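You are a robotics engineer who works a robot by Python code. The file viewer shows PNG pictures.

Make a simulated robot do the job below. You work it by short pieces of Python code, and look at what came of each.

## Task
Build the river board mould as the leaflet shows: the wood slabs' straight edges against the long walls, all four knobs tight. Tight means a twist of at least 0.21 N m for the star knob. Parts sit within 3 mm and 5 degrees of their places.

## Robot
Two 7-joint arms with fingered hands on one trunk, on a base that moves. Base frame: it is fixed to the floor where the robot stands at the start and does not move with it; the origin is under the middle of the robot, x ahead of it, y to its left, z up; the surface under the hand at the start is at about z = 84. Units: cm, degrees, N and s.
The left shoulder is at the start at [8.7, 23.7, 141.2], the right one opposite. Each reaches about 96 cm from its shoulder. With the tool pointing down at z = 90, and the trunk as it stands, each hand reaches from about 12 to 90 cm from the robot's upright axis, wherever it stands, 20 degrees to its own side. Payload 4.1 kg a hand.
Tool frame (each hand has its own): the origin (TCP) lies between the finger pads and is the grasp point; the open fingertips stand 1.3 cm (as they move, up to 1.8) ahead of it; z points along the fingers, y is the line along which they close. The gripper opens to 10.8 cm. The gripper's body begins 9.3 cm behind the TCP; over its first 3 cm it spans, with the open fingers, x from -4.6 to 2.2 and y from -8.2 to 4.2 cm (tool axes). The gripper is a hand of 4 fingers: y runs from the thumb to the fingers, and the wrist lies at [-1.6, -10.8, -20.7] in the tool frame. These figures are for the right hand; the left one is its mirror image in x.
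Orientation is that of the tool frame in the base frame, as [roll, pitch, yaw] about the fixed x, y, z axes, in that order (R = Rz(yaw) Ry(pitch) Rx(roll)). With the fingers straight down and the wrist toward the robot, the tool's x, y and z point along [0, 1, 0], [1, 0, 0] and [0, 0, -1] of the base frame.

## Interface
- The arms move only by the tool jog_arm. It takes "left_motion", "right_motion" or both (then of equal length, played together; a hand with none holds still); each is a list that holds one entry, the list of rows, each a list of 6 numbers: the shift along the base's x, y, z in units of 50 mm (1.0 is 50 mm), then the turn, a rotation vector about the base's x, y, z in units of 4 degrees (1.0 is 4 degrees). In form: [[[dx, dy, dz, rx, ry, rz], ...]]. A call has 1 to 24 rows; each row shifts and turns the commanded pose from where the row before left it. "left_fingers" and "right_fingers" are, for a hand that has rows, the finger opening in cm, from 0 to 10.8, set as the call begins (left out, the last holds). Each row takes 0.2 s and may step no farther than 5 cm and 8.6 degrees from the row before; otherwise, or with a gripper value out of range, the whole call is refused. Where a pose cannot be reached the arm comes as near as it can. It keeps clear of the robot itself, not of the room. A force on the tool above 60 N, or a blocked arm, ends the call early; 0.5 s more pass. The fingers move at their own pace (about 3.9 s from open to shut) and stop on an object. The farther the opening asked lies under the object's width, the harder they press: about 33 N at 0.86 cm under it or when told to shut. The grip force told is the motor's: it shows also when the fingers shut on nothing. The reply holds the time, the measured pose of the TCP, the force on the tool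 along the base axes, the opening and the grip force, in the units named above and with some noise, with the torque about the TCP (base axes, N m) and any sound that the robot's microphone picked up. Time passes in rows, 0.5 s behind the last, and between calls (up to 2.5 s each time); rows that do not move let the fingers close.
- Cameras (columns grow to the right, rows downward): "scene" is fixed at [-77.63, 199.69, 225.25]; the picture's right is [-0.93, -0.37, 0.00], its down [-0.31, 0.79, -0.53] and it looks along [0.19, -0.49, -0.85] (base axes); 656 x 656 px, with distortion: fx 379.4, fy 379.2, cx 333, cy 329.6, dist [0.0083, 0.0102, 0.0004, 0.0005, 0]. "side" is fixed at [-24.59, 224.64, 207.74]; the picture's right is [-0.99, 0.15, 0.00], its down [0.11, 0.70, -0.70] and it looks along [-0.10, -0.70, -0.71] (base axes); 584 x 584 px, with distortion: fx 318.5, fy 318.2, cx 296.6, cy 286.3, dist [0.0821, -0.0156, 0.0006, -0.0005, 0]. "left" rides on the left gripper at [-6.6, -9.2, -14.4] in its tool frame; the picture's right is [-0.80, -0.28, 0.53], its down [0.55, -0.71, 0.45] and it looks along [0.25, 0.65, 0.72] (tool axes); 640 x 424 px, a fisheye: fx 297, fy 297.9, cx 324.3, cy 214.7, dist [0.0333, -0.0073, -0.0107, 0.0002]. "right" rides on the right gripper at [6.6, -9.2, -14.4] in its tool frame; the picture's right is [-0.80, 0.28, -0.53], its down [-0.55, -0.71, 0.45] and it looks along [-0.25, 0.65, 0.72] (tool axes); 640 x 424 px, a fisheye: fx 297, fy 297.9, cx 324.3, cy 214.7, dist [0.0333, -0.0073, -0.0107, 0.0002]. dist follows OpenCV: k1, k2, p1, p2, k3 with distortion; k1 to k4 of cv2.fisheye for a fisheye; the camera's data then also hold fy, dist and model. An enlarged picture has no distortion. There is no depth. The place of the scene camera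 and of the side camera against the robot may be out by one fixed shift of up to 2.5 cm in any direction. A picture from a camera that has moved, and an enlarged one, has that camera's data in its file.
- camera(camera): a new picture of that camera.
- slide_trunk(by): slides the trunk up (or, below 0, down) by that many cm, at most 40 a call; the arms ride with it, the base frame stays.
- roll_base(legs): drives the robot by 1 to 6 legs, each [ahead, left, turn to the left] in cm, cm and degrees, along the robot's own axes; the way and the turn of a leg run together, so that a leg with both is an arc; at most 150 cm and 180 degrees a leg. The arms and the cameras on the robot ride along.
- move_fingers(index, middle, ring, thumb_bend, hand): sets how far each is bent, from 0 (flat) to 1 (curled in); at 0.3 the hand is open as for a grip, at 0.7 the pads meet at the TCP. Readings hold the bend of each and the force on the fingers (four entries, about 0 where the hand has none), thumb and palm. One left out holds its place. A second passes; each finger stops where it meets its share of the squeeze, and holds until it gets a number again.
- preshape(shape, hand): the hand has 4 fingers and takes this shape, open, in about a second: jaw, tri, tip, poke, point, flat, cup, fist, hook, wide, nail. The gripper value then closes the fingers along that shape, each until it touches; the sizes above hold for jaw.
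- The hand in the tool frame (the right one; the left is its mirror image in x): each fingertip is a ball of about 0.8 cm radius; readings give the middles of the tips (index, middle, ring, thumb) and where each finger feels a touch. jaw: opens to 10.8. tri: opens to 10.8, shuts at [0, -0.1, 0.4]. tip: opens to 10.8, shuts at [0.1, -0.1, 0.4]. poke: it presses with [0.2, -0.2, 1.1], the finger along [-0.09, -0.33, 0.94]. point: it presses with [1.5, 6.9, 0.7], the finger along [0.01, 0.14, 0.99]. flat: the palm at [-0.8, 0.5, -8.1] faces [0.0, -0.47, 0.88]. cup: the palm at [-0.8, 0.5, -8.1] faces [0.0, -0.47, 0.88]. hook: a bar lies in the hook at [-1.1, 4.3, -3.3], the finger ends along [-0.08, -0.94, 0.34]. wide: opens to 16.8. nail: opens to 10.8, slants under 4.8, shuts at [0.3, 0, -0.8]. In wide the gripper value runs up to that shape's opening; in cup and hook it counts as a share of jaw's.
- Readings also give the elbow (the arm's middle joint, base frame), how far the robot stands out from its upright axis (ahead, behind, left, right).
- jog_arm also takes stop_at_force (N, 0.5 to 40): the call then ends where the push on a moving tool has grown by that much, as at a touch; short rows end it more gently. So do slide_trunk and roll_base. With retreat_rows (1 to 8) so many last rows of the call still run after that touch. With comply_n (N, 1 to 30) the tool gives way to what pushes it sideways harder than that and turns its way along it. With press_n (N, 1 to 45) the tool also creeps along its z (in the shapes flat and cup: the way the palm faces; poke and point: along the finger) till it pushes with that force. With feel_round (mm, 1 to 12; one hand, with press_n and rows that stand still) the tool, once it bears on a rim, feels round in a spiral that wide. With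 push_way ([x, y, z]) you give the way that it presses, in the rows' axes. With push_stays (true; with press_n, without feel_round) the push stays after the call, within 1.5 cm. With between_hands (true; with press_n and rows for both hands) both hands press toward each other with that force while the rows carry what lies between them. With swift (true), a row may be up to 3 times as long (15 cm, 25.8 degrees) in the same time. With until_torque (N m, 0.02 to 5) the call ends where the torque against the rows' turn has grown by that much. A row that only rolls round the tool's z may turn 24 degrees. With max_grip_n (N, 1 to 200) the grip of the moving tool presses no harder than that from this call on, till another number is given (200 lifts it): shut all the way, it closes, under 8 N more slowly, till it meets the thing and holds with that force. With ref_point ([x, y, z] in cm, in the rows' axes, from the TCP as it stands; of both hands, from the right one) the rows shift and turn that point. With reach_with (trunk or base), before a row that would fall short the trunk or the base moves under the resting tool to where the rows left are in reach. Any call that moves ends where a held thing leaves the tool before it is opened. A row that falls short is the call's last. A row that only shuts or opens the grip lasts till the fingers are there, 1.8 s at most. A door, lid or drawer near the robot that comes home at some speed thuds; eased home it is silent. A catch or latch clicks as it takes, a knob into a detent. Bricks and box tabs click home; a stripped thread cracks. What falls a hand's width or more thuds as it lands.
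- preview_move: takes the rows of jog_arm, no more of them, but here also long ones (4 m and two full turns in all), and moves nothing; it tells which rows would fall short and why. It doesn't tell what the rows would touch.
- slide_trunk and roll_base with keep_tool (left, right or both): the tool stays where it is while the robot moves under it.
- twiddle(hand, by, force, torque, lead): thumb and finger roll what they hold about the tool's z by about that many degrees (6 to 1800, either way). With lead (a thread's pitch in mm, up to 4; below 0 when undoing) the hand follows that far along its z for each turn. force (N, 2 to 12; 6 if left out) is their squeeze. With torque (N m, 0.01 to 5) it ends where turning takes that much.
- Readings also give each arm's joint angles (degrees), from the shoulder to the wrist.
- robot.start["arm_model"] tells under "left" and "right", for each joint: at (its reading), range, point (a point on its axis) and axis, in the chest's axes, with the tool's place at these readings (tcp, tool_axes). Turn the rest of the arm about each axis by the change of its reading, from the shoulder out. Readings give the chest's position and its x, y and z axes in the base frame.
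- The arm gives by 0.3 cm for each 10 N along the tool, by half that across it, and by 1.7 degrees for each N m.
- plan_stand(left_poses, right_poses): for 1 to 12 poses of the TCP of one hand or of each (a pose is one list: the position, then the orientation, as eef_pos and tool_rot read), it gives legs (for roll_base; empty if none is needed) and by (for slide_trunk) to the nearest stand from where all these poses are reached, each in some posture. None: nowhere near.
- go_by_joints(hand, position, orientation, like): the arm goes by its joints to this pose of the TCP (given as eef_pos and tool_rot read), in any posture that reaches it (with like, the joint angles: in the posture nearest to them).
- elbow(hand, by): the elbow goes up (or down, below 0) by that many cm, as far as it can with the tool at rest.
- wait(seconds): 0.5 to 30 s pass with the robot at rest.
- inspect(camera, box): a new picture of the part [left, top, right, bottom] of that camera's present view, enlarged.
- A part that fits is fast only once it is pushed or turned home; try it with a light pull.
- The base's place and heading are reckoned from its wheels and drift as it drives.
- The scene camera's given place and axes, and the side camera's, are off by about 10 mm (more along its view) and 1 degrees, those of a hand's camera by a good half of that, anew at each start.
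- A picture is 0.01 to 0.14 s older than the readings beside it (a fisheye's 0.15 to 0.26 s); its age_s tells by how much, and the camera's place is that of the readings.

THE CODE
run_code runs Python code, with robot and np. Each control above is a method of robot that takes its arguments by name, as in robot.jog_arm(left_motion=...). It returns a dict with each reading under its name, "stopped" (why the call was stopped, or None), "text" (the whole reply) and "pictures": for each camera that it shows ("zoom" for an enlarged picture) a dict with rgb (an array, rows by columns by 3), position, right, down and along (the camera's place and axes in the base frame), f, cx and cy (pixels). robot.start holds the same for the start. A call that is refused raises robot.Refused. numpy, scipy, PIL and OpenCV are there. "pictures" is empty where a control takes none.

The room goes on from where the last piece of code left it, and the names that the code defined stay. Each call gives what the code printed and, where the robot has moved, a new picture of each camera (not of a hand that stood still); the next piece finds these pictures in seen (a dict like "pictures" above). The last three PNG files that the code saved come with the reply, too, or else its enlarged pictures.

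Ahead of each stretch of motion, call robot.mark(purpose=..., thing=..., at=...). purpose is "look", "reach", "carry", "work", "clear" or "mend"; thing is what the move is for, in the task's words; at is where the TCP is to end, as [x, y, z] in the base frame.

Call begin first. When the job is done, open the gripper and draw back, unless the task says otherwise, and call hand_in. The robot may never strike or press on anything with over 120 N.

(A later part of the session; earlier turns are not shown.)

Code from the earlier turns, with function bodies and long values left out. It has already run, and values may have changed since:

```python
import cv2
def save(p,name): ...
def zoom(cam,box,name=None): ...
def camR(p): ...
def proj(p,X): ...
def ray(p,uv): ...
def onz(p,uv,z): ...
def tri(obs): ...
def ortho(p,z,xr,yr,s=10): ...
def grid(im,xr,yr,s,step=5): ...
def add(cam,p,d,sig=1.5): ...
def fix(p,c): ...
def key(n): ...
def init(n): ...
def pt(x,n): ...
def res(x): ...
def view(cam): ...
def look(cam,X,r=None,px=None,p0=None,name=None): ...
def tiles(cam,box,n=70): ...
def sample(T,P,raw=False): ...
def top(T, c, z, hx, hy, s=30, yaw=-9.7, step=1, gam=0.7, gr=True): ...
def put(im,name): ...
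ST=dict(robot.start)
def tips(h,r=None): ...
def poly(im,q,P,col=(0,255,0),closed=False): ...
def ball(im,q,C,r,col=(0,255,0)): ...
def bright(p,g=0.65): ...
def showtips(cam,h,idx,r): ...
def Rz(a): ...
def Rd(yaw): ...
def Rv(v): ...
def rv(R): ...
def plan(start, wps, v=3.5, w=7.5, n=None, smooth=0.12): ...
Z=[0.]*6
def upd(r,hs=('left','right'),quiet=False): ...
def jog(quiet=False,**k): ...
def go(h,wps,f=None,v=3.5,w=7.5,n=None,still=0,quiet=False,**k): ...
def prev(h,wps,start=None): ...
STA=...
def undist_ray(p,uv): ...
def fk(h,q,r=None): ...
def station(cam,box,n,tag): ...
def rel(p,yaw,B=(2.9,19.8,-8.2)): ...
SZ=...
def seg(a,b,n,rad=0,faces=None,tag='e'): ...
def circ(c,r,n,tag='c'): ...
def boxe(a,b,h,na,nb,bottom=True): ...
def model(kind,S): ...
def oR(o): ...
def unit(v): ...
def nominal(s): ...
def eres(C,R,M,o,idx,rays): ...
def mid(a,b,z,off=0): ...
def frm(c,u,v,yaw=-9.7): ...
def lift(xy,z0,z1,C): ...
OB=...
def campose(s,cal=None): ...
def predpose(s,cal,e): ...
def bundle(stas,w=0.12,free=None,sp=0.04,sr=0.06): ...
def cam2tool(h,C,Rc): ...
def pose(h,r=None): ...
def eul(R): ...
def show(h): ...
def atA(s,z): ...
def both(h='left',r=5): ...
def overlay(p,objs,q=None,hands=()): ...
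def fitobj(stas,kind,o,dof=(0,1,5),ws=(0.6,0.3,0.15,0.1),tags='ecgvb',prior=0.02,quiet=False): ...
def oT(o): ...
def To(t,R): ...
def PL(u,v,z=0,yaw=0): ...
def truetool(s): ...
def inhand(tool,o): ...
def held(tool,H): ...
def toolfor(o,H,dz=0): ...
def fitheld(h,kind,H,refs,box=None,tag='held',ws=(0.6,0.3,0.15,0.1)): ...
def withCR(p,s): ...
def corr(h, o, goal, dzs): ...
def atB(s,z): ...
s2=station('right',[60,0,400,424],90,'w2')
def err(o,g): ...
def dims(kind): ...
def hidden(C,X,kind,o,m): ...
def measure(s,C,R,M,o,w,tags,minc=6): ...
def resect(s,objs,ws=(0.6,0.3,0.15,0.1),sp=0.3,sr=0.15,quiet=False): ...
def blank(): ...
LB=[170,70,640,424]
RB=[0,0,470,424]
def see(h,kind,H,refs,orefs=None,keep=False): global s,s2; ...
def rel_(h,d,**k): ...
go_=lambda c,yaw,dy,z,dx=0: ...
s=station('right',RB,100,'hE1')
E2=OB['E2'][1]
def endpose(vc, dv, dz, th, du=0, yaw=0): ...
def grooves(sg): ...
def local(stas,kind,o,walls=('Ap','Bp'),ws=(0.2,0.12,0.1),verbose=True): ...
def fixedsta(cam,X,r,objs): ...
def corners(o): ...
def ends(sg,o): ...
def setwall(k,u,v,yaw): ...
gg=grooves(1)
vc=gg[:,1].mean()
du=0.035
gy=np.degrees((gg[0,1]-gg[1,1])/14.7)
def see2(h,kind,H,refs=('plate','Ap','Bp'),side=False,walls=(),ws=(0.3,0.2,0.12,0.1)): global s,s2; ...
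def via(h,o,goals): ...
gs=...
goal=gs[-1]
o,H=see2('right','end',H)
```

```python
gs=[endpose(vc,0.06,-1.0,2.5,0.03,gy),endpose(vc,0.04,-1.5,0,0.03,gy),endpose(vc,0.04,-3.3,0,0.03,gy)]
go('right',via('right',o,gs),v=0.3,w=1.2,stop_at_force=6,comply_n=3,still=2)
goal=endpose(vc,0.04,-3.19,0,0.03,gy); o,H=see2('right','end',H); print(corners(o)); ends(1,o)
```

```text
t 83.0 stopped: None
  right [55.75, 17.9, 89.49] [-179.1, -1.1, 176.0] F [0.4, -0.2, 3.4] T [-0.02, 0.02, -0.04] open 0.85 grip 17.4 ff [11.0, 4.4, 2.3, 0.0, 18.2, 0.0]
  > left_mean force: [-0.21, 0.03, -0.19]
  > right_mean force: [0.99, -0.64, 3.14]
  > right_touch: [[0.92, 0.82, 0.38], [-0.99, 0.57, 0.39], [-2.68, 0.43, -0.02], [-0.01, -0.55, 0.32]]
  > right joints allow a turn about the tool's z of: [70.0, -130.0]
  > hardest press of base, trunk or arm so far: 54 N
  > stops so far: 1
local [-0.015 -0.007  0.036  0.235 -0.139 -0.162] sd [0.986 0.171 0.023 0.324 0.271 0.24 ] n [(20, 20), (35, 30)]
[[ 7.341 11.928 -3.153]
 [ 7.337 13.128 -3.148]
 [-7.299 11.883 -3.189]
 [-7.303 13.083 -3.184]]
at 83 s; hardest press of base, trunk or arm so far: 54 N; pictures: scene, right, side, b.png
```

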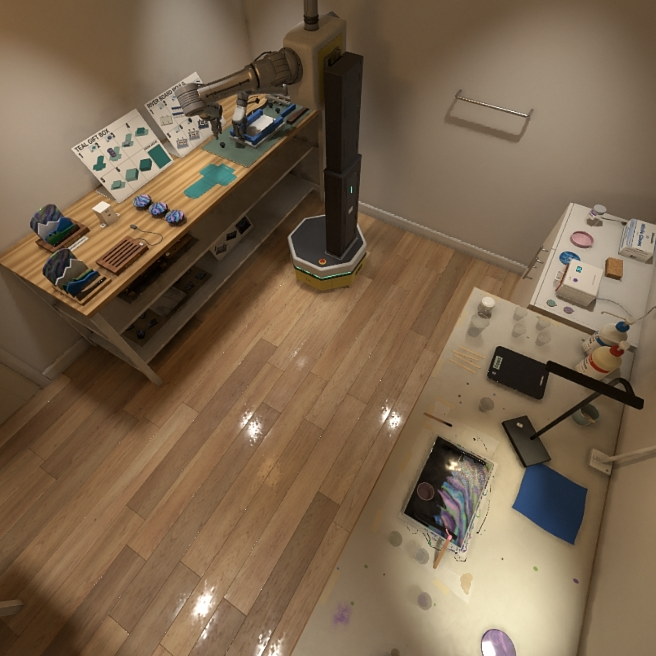

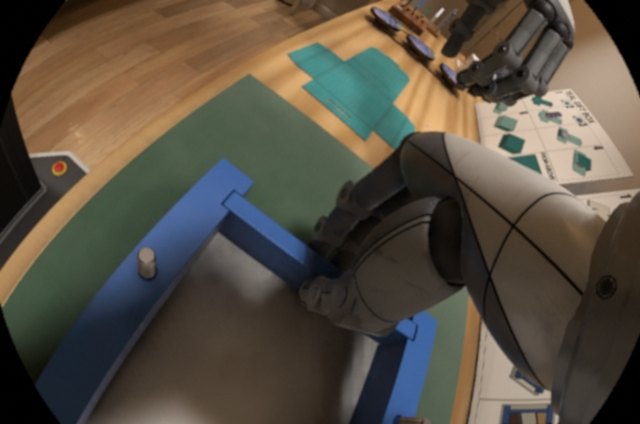

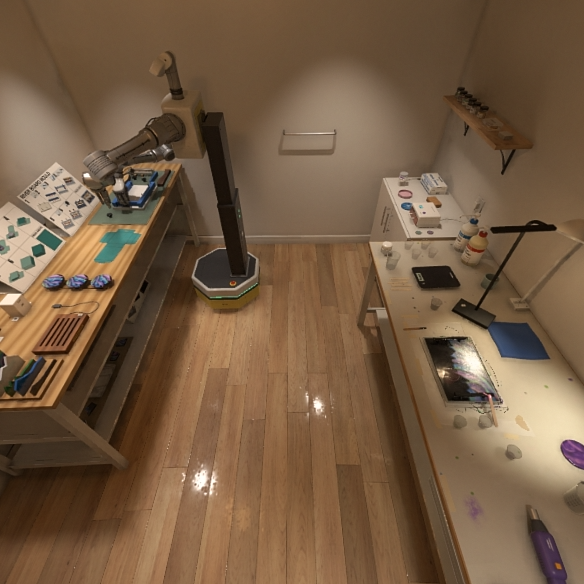

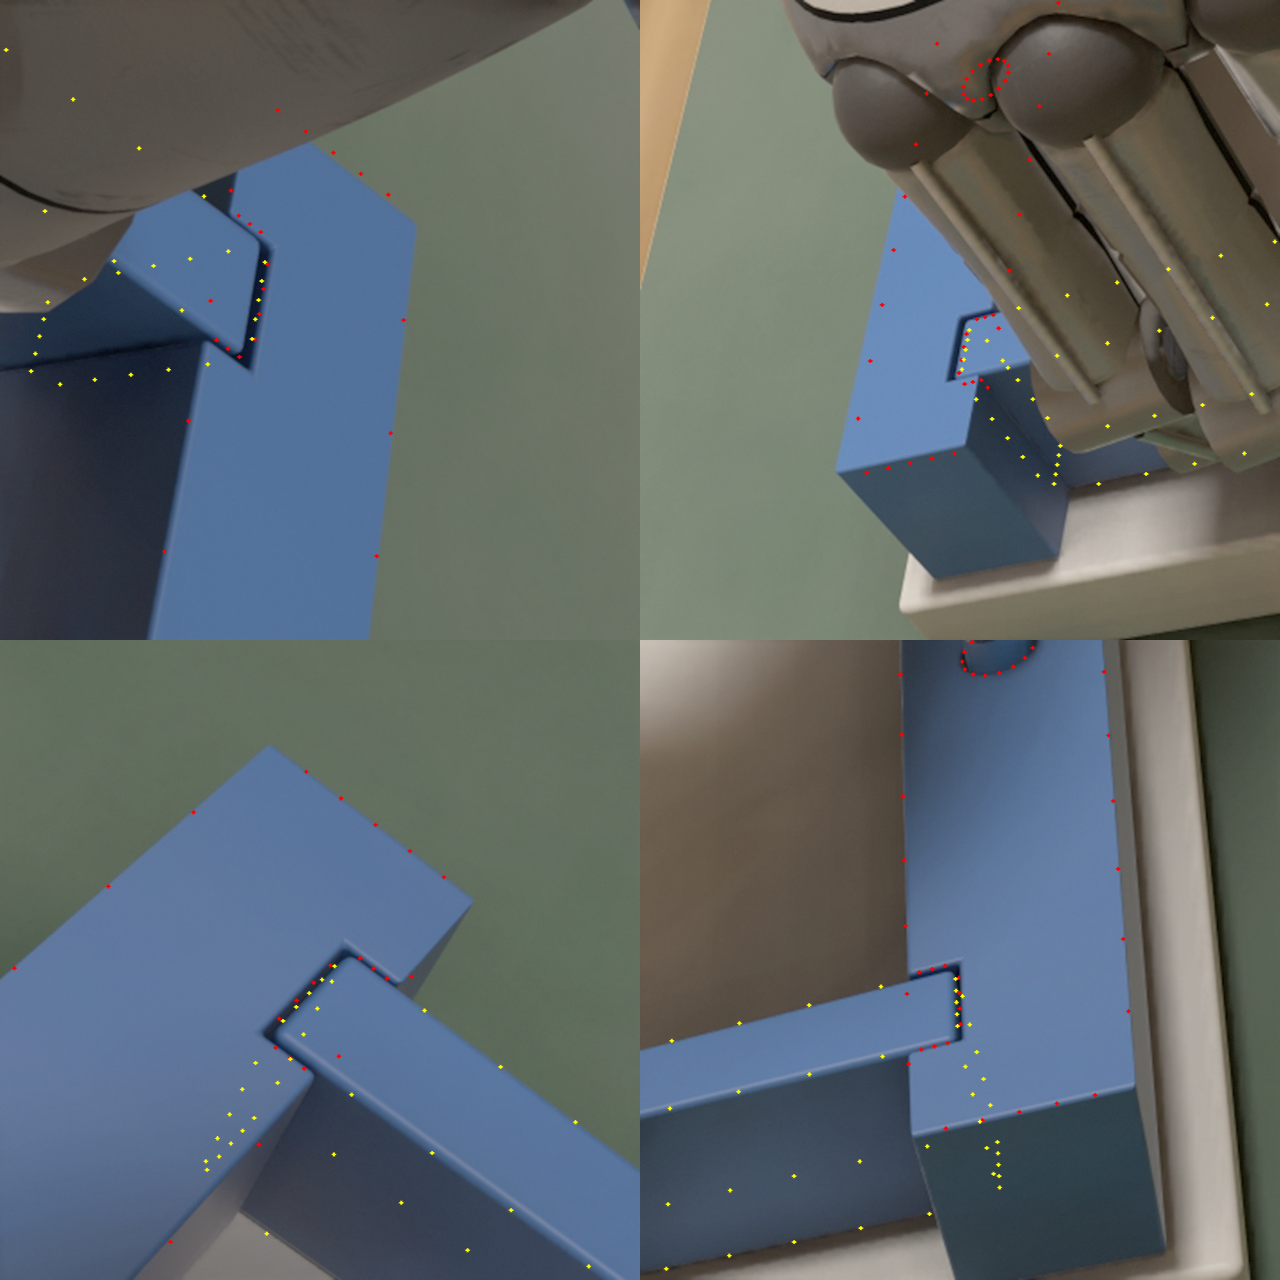

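```python
OB['E1p']=('end',goal.copy())
t,R=pose('right'); wps=[(t+[0,0,5],R),(t+[-1,-5,8],Rz(-12)@R),go_(E2+[1,4,0,0,0,0],90,0,96),go_(E2,82,0.1,90.5)]
r=prev('right',wps)
if 'every row is in reach' in r['text']:
    robot.mark(purpose='clear',thing='first end wall',at=(t+[0,0,5]).tolist())
    jog(right=[Z,Z],right_fingers=2.1,quiet=True)
    robot.mark(purpose='reach',thing='second end wall',at=go_(E2,82,0.1,86.9)[0].tolist())
    go('right',wps,v=3.2,still=3); print(ST['right_elbow'],ST['stands out'])
    s=station('right',RB,100,'hE2'); s['objs']=['plate','Bp','b1','b2']; resect(s,s['objs']); e=fitobj([s],'end',E2); print(E2); s['objs'].append('E2')
    T=tips('right')[[0,1,3]].mean(0)
    put(np.hstack([overlay(look(c,T,r),['E2'],hands=['right']) for c,r in(('right',9),('left',10),('side',12))]),'b.png')
```

```text
every row is in reach
right fingertips at the last pose, as now bent (base frame): [[46.8, -20.5, 90.1], [46.5, -22.4, 90.1], [46.0, -24.1, 90.5], [44.4, -21.0, 90.2]]
t 88.4 stopped: None
  right [45.35, -21.38, 90.6] [-180.0, -0.1, 81.8] F [0.1, 1.0, 0.1] T [0.01, -0.03, 0.01] open 2.16 grip 0.0 ff [0.0, 0.0, 0.0, 0.1, 0.1, 0.1]
  > left_mean force: [-0.27, 0.22, 0.11]
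  > right_mean force: [0.17, -0.08, -0.24]
  > right joints allow a turn about the tool's z of: [70.0, -290.0]
  > hardest press of base, trunk or arm so far: 54 N
  > stops so far: 1
[1.13, -18.26, 104.96] [60.5, 28.9, 64.2, 44.7]
right hE2 n 125 in 92 dC [ 0.201  0.074 -0.541] dR [-0.1    0.19   0.001]
end [  45.164  -20.687   87.677    0.       0.    -100.862] n 39 in 30 sd [0.021 0.013 0.273]
[  45.348  -20.942   87.677    0.       0.    -101.323]
at 88 s; hardest press of base, trunk or arm so far: 54 N; pictures: scene, right, side, b.png
```

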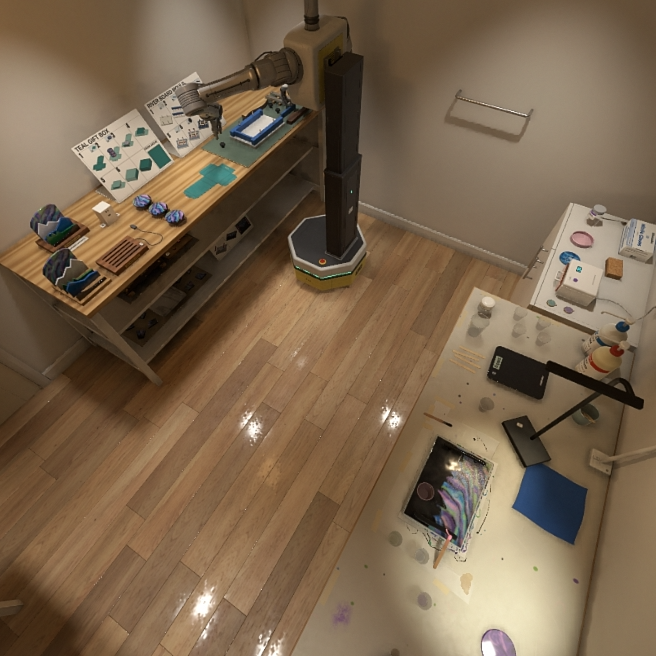

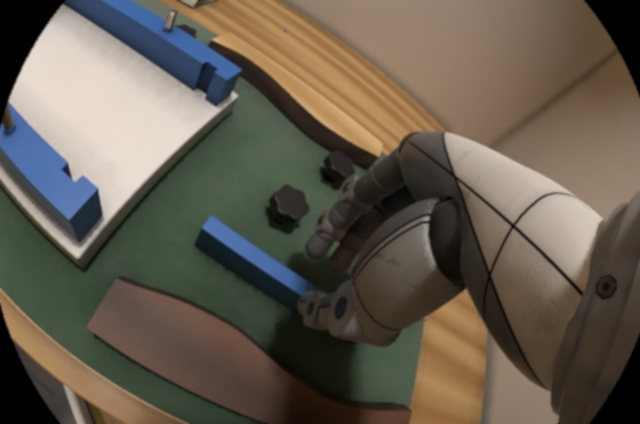

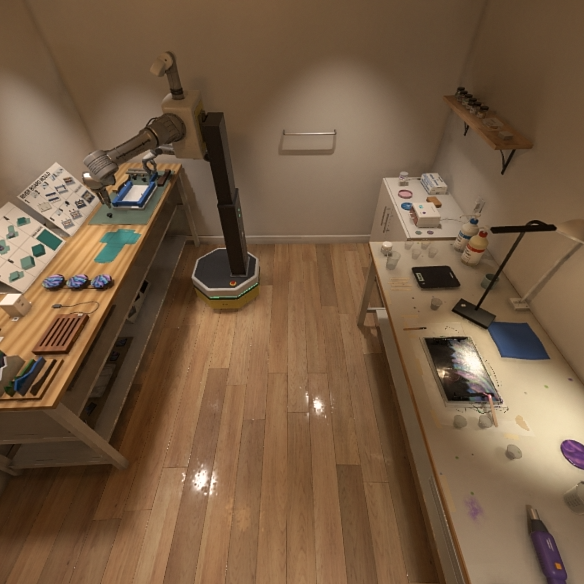

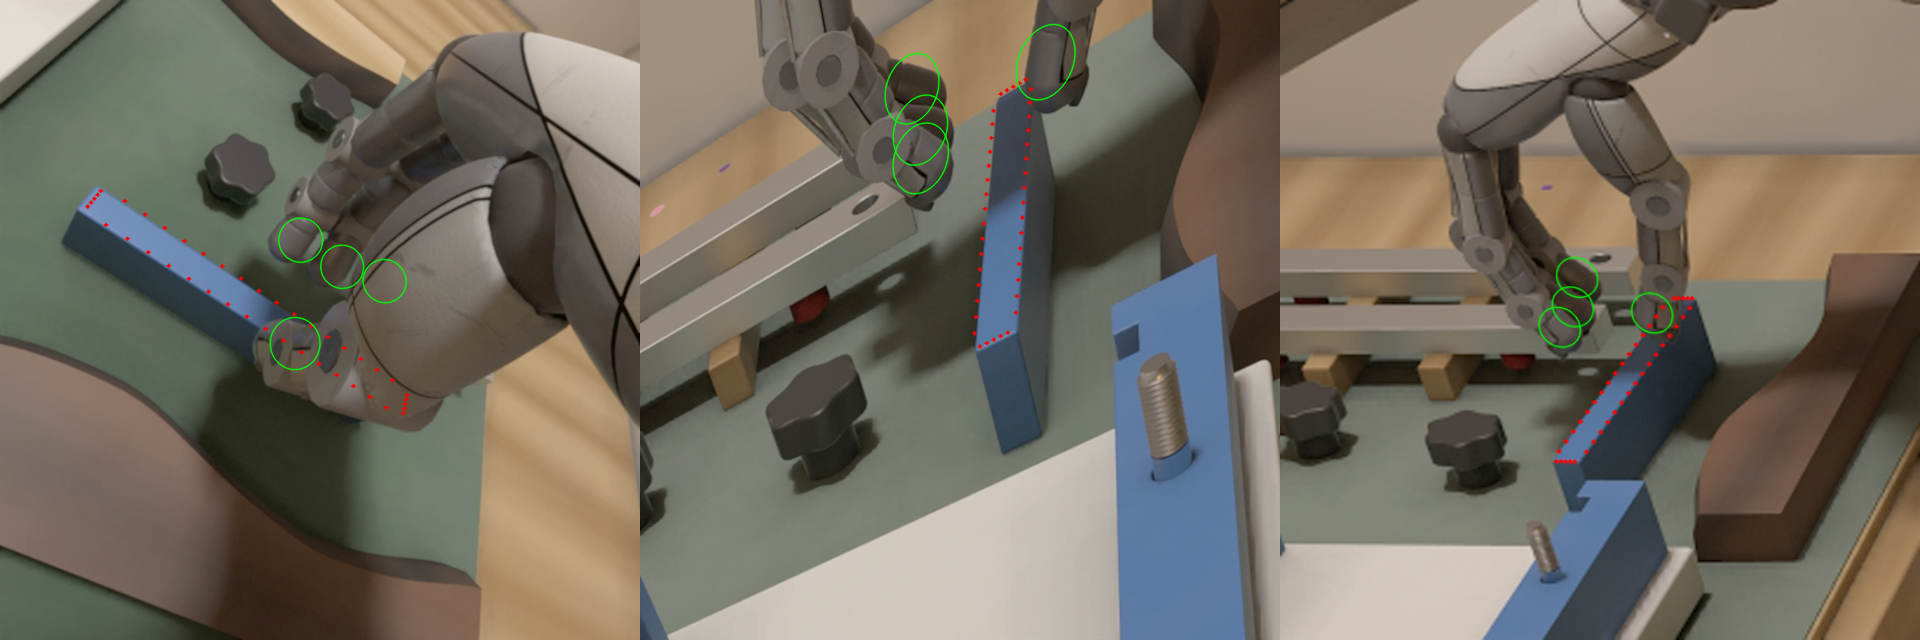

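```python
STA.pop()
go('right',[go_(E2,82,0.15,89),go_(E2,82,0.15,86.9)],v=0.8,stop_at_force=3); show('right')
if not ST['stopped']:
    jog(right=[Z]*4,right_fingers=0.2,max_grip_n=18); show('right')
    s=station('right',RB,100,'g'); STA.pop(); s['CR']=campose(s)
    s2=station('left',[330,0,560,200],100,'g'); STA.pop(); s2['objs']=['plate','Ap','Bp','E1p']; resect(s2,s2['objs'],(0.3,0.15,0.1))
    o=fitobj([s,s2],'end',E2,(0,1,3,5),ws=(0.5,0.3,0.2,0.15)); H=inhand(truetool(s),o); print(H[0])
    gg=grooves(-1); print(gg); vc=gg[:,1].mean(); du=gg[:,0].mean(); gy=np.degrees((gg[0,1]-gg[1,1])/14.7)
    goal=endpose(vc,0.3,0.45,10,du,gy); t,R=pose('right'); tg,Rg=toolfor(goal,H)
    wps=[(t+[0,0,5],R),(t+[0.5,0.5,8],Rz(8)@R),(tg+[-0.5,-4,1.6],Rz(-14)@Rg),(tg+[0,0,1],Rg),(tg,Rg)]
    r=prev('right',wps)
    if 'every row is in reach' in r['text'] and ST['right_opening']>0.5:
        robot.mark(purpose='carry',thing='second end wall',at=toolfor(endpose(vc,0.04,-3.2,0,du),H)[0].tolist())
        go('right',wps,v=2.5,still=4); print(ST['right_elbow'],ST['stands out'])
        o,H=see2('right','end',H,('plate','Ap','Bp','E1p'),walls=('Ap','Bp')); print(H[0]); print(grooves(-1)); print(corners(o)); ends(-1,o)
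```

```text
t 90.3 stopped: None
  right [45.29, -21.1, 86.98] [-180.0, -0.1, 81.9] F [1.5, -0.3, -0.5] T [0.01, -0.03, -0.03] open 2.16 grip 0.0 ff [0.1, 0.0, 0.1, 0.0, 0.0, 0.0]
  > right joints allow a turn about the tool's z of: [60.0, -290.0]
  > hardest press of base, trunk or arm so far: 54 N
  > stops so far: 1
right pose [ 45.518 -20.997  86.946] [-179.884   -0.049   81.989]
t 92.4 stopped: None
  right [45.45, -20.95, 86.94] [179.9, -0.1, 81.8] F [0.1, -1.0, 1.3] T [-0.06, -0.04, -0.02] open 0.5 grip 18.0 ff [11.2, 3.3, 3.4, 0.0, 17.8, 0.0]
  > left_mean force: [0.0, 0.06, 0.18]
  > right_mean force: [0.19, -0.36, 0.71]
  > right_touch: [[0.96, 0.39, 0.56], [-0.87, 0.35, 0.27], [-2.78, 0.19, 0.11], [0.0, -0.86, 0.27]]
  > right joints allow a turn about the tool's z of: [60.0, -290.0]
  > hardest press of base, trunk or arm so far: 54 N
  > stops so far: 1
right pose [ 45.54  -20.921  86.914] [-179.972   -0.101   81.826]
left g n 368 in 294 dC [ 0.101 -0.163 -0.141] dR [-0.089  0.15  -0.018]
end [  45.074  -20.699   87.677   -1.672    0.    -101.766] n 103 in 66 sd [0.005 0.008 0.195 0.061]
[ 0.155 -0.493 -0.762]
[[  7.387 -12.454   3.187]
 [ -7.403 -12.54    3.187]]
every row is in reach
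right fingertips at the last pose, as now bent (base frame): [[50.5, -5.5, 92.6], [52.5, -5.8, 92.8], [54.2, -6.2, 93.0], [51.3, -7.9, 92.3]]
at 92 s; hardest press of base, trunk or arm so far: 54 N; pictures: scene, right, side, 1253_zoom.png, 1254_zoom.png, 1255_zoom.png
```

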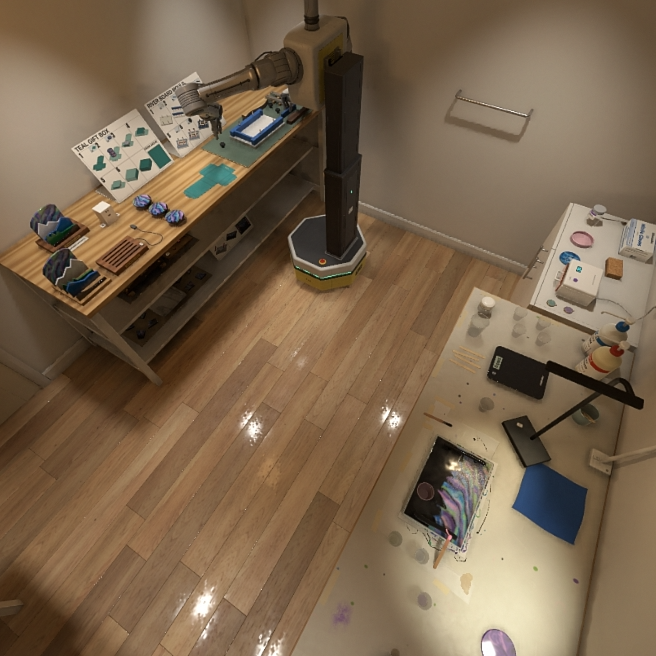

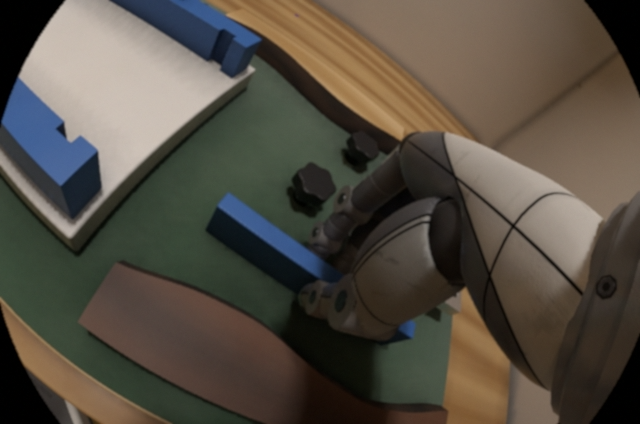

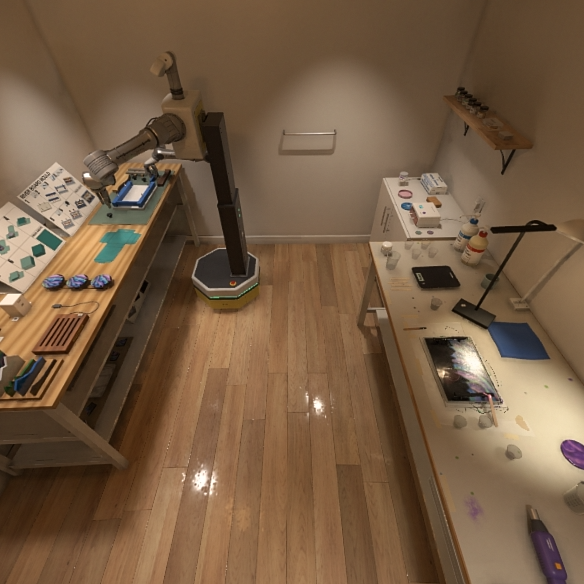

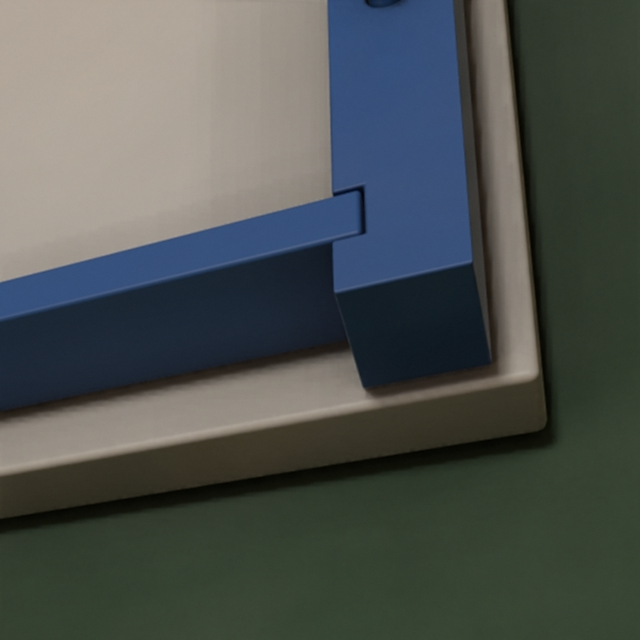

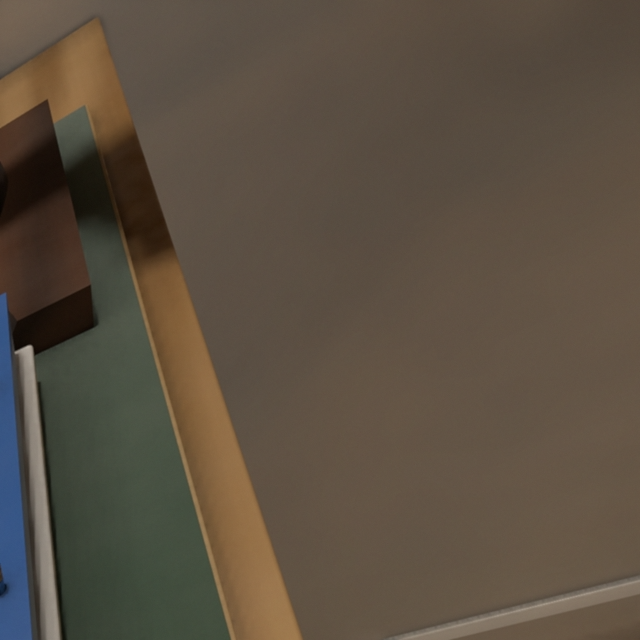

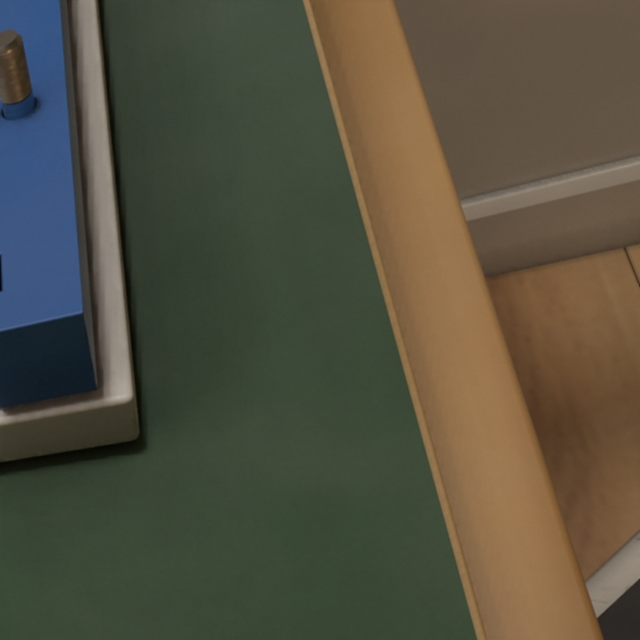

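```python
s['objs']=['plate','Ap','Bp']; s.pop('CR'); resect(s,s['objs'],sp=0.2)
o=fitobj([s,s2],'end',E2,(0,1,3,5),ws=(0.5,0.3,0.2,0.15)); H=inhand(truetool(s),o); print(H[0])
goal=endpose(vc,0.3,0.6,10,du,gy); t,R=pose('right'); tg,Rg=toolfor(goal,H)
wps=[(t+[0,0,5],R),(t+[0.5,0.5,8],Rz(8)@R),(tg+[-0.5,-4,1.8],Rz(-14)@Rg),(tg+[0,0,1],Rg),(tg,Rg)]
robot.mark(purpose='carry',thing='second end wall',at=toolfor(endpose(vc,0.04,-3.2,0,du),H)[0].tolist())
go('right',wps,v=2.5,still=4); print(ST['right_elbow'],ST['stands out'])
REF=('plate','Ap','Bp','E1p')
o,H=see2('right','end',H,REF,walls=('Ap','Bp')); print(H[0]); print(grooves(-1)); print(corners(o)); ends(-1,o)
```

```text
right g n 206 in 131 dC [-0.094 -0.158  0.005] dR [-0.125 -0.143  0.074]
end [  45.04   -20.858   87.677   -1.493    0.    -101.872] n 101 in 72 sd [0.006 0.007 0.198 0.069]
[ 0.176 -0.48  -0.723]
t 97.1 stopped: None
  right [51.29, -6.74, 92.9] [168.4, 1.1, 174.0] F [0.6, -0.2, -0.2] T [0.0, -0.02, 0.01] open 0.56 grip 18.0 ff [11.2, 3.4, 3.1, 0.0, 17.8, 0.0]
  > left_mean force: [0.0, 0.11, 0.1]
  > right_mean force: [-0.06, 0.09, -0.55]
  > right_touch: [[0.98, 0.41, 0.45], [-0.99, 0.32, 0.39], [-2.73, 0.24, 0.01], [-0.01, -0.9, 0.31]]
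  > right joints allow a turn about the tool's z of: [140.0, -220.0]
  > hardest press of base, trunk or arm so far: 54 N
  > stops so far: 1
[17.25, -29.03, 112.87] [60.5, 28.9, 64.2, 54.9]
local [-0.204  0.118 -0.084  0.994 -1.316 -0.803] sd [0.011 0.016 0.01  0.376 0.096 0.146] n [(36, 29), (58, 52)]
[ 0.18  -0.406 -0.686]
[[  7.382 -12.42    3.187]
 [ -7.38  -12.552   3.187]]
[[  7.18  -12.723   0.67 ]
 [  7.184 -11.545   0.899]
 [ -7.456 -12.601   0.334]
 [ -7.451 -11.423   0.563]]
at 97 s; hardest press of base, trunk or arm so far: 54 N; pictures: scene, right, side, b.png
```

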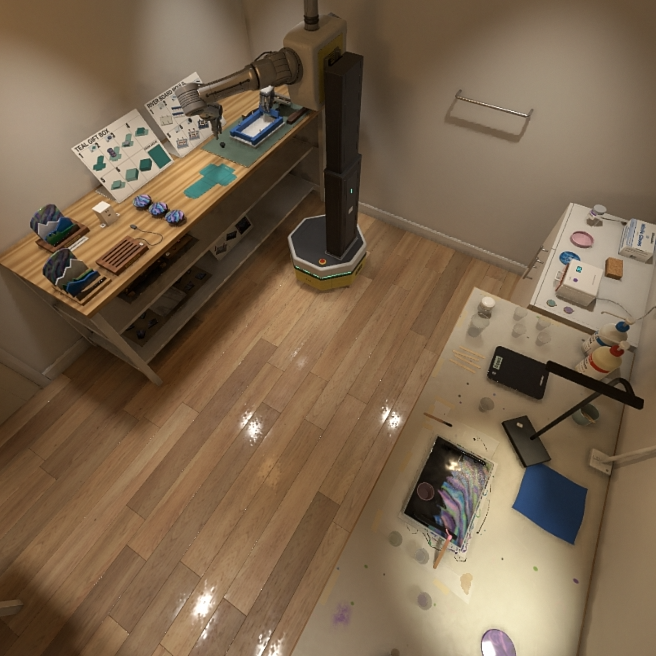

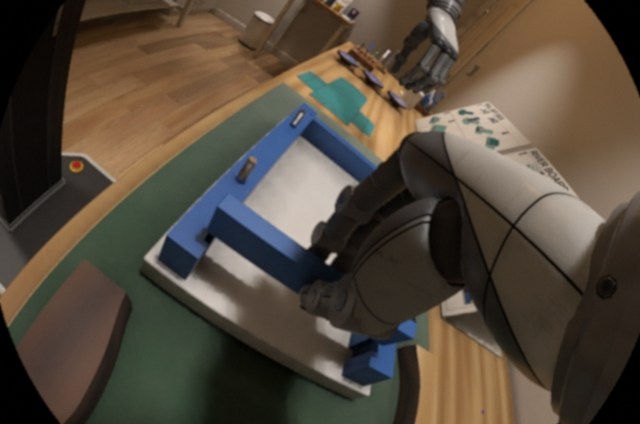

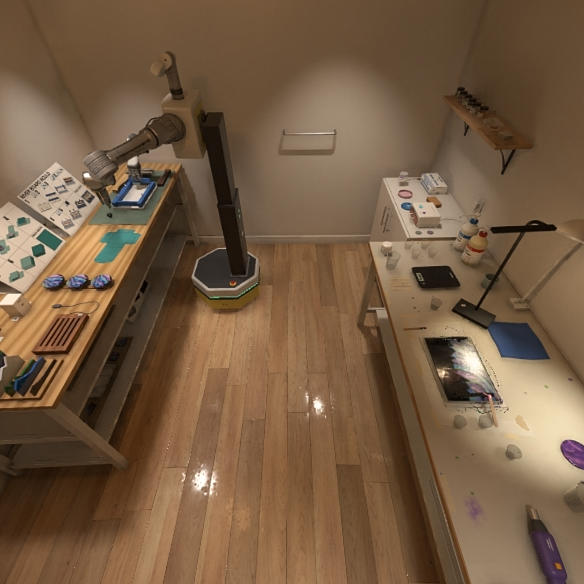

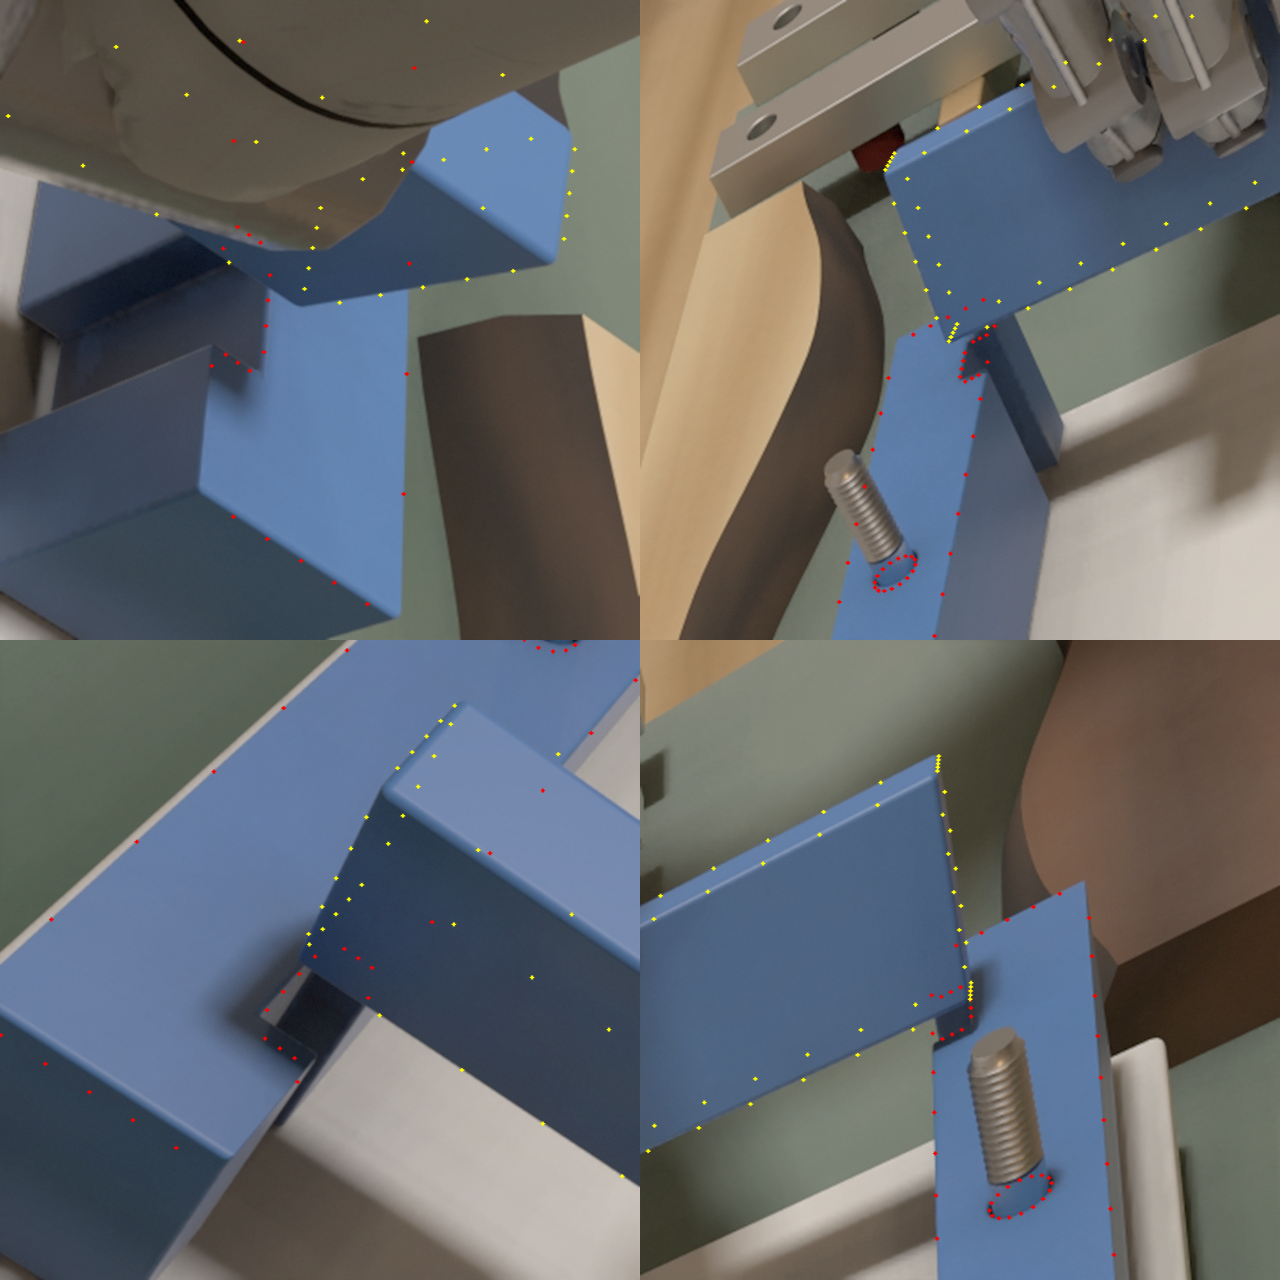

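```python
C0,R0_=campose(s); print(s['CR'][0]-C0,rv(s['CR'][1]@R0_.T))
def score(s,objs,w=0.1):
    n=0
    for k in objs:
        M=model(OB[k][0],SZ); i,r=measure(s,*s['CR'],M,OB[k][1],w,'egst',8); n+=np.exp(-(eres(*s['CR'],M,OB[k][1],i,r)/0.03)**2).sum()
    return n
def resect_best(s,objs,sp=0.2,d=0.2,quiet=False):
    C0,R0_=campose(s); best=None
    for dd in([0,0,0],[d,0,0],[-d,0,0],[0,d,0],[0,-d,0],[0,0,d],[0,0,-d]):
        s['CR']=(C0+dd,R0_); resect(s,objs,(0.3,0.18,0.1),sp=sp,quiet=True); sc_=score(s,objs)
        if best is None or sc_>best[0]: best=(sc_,s['CR'])
        if not quiet: print(round(sc_,1),s['CR'][0]-C0,rv(s['CR'][1]@R0_.T))
    s['CR']=best[1]
print(score(s,REF)); resect_best(s,REF)
p=look('right',PL(-3,-10,2)[:3],12); put(cv2.resize(overlay(p,REF,withCR(p,s)),(1100,1100)),'a.png')
o=local([s,s2],'end',held(truetool(s),H),('Ap','Bp'),ws=(0.25,0.15,0.1)); print(grooves(-1)); print(corners(o)); H=inhand(truetool(s),o); ends(-1,o)
```

```text
[0.049 0.046 0.04 ] [-0.128  0.081 -0.069]
122.6100017996098
114.6 [0.049 0.044 0.003] [-0.093  0.037 -0.053]
114.5 [0.051 0.044 0.004] [-0.094  0.042 -0.051]
114.4 [0.05  0.043 0.003] [-0.092  0.039 -0.048]
115.1 [0.052 0.043 0.005] [-0.091  0.046 -0.051]
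115.1 [0.052 0.043 0.005] [-0.093  0.045 -0.05 ]
114.9 [0.053 0.043 0.005] [-0.095  0.047 -0.048]
114.5 [0.052 0.043 0.004] [-0.093  0.046 -0.048]
local [-0.203  0.118 -0.084  1.03  -1.32  -0.806] sd [0.011 0.017 0.01  0.388 0.095 0.146] n [(36, 28), (59, 55)]
[[  7.386 -12.408   3.187]
 [ -7.38  -12.557   3.187]]
[[  7.182 -12.721   0.67 ]
 [  7.186 -11.543   0.9  ]
 [ -7.454 -12.598   0.333]
 [ -7.449 -11.42    0.563]]
at 97 s; hardest press of base, trunk or arm so far: 54 N; pictures: a.png, b.png
```

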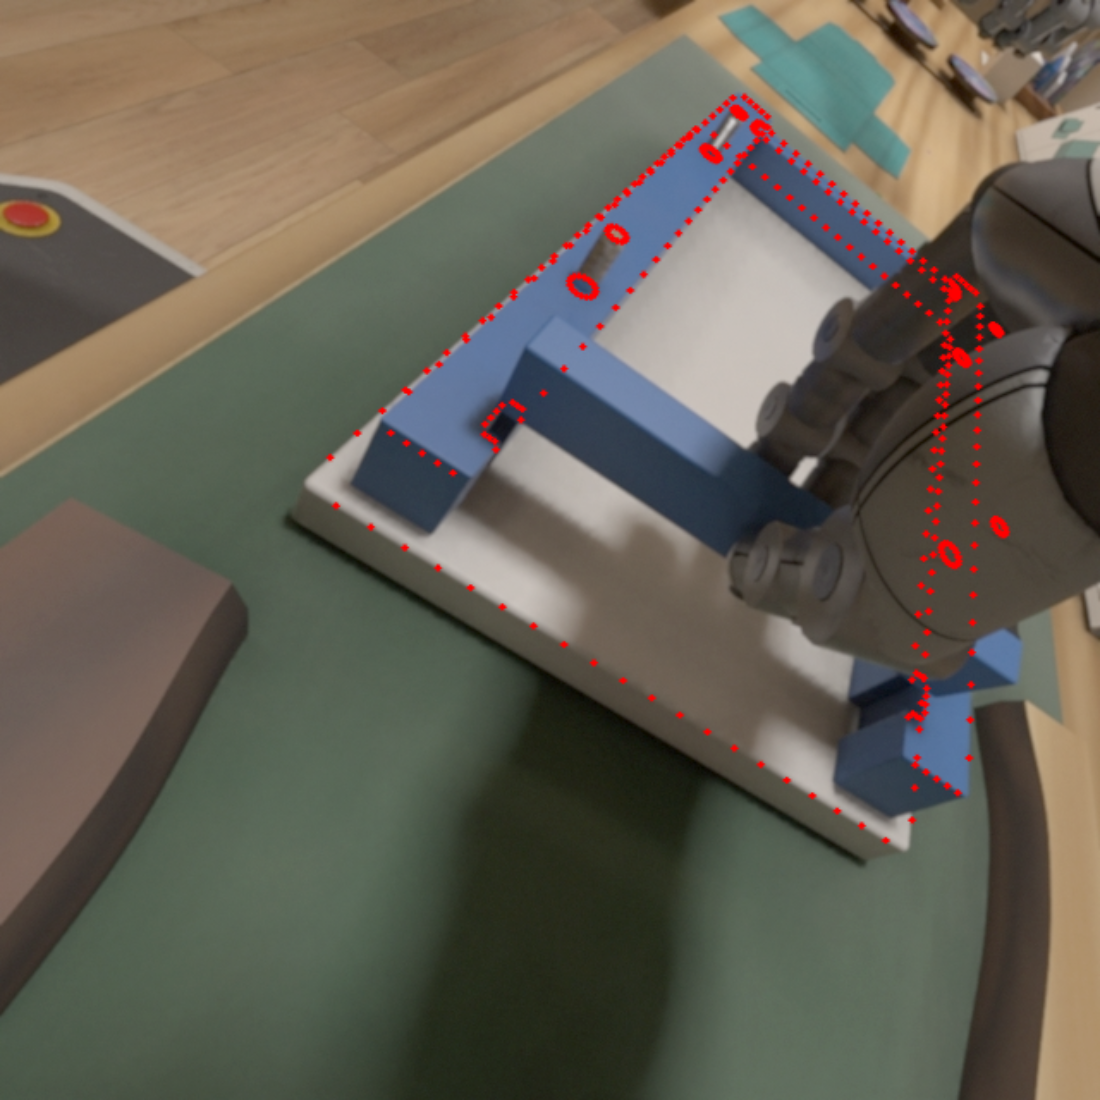

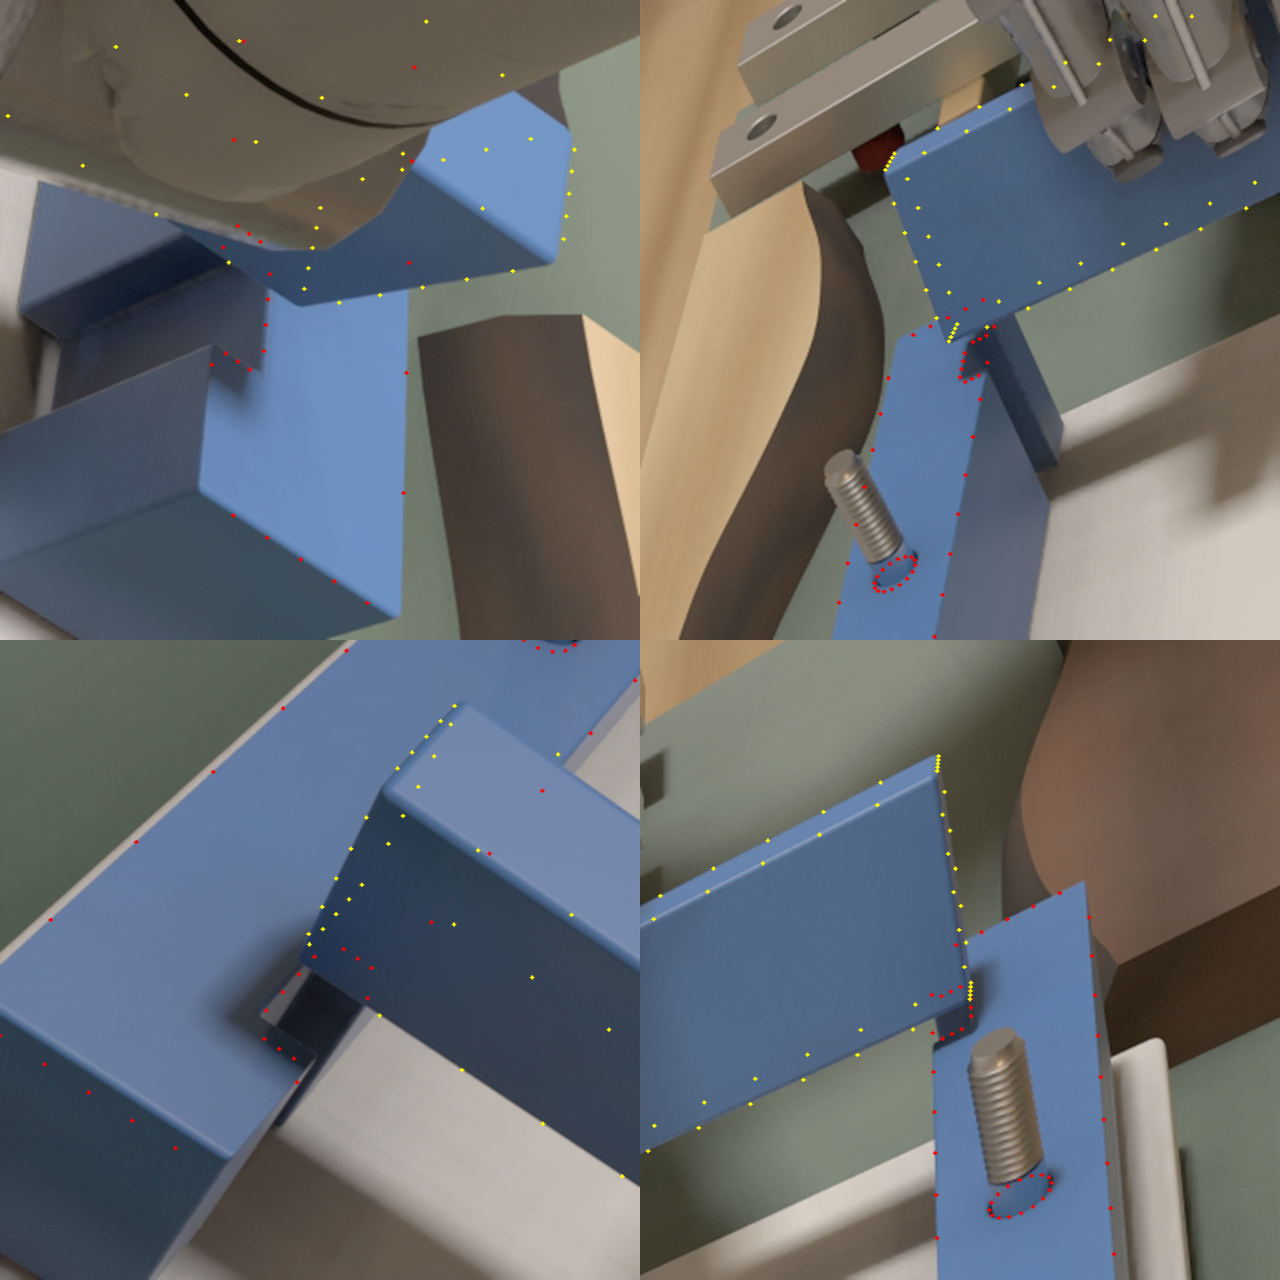

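```python
b=OB['Bp'][1].copy(); b[:3]+=Rz(-9.9)@[0,0.16,0]; OB['Bp']=('wall',b)
o=local([s,s2],'end',o,('Ap','Bp'),ws=(0.15,0.1,0.1)); gg=grooves(-1); print(gg,grooves(1)); print(corners(o)); H=inhand(truetool(s),o)
vc=gg[:,1].mean(); du=gg[:,0].mean(); gy=np.degrees((gg[0,1]-gg[1,1])/14.7)
goal=endpose(vc,0.3,0.02,10,du,gy)
go('right',corr('right',o,goal,[0.25,0]),v=0.15,w=0.8,stop_at_force=2.5,still=3)
o,H=see2('right','end',H,REF,walls=('Ap','Bp'),ws=(0.2,0.12,0.1)); print(H[0]); print(grooves(-1)); print(corners(o)); ends(-1,o)
```

```text
local [-0.202  0.114 -0.081  0.966 -1.351 -0.807] sd [0.011 0.016 0.01  0.371 0.097 0.146] n [(33, 28), (60, 54)]
[[  7.386 -12.409   3.187]
 [ -7.376 -12.41    3.187]] [[ 7.51  12.589  3.187]
 [-7.381 12.588  3.187]]
[[  7.184 -12.728   0.677]
 [  7.188 -11.55    0.905]
 [ -7.452 -12.606   0.332]
 [ -7.447 -11.428   0.561]]
t 99.4 stopped: None
  right [51.7, -6.68, 92.66] [169.1, -0.5, 174.3] F [0.1, -0.7, -1.4] T [0.01, -0.01, 0.01] open 0.54 grip 17.6 ff [10.9, 3.5, 2.7, 0.0, 17.2, 0.0]
  > left_mean force: [-0.34, -0.16, 0.2]
  > right_mean force: [0.11, 0.05, -0.73]
  > right_touch: [[0.93, 0.27, 0.35], [-0.88, 0.35, 0.37], [-2.67, 0.12, 0.0], [0.04, -0.88, 0.29]]
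  > right joints allow a turn about the tool's z of: [140.0, -150.0]
  > hardest press of base, trunk or arm so far: 54 N
  > stops so far: 1
local [0.068 0.001 0.166 0.422 1.015 2.807] sd [0.011 0.017 0.011 0.368 0.104 0.168] n [(32, 26), (59, 57)]
[ 0.191 -0.459 -0.707]
[[  7.387 -12.408   3.187]
 [ -7.377 -12.436   3.187]]
[[  7.327 -12.365   0.043]
 [  7.273 -11.186   0.261]
 [ -7.293 -13.084   0.3  ]
 [ -7.347 -11.905   0.518]]
at 99 s; hardest press of base, trunk or arm so far: 54 N; pictures: scene, right, side, b.png
```

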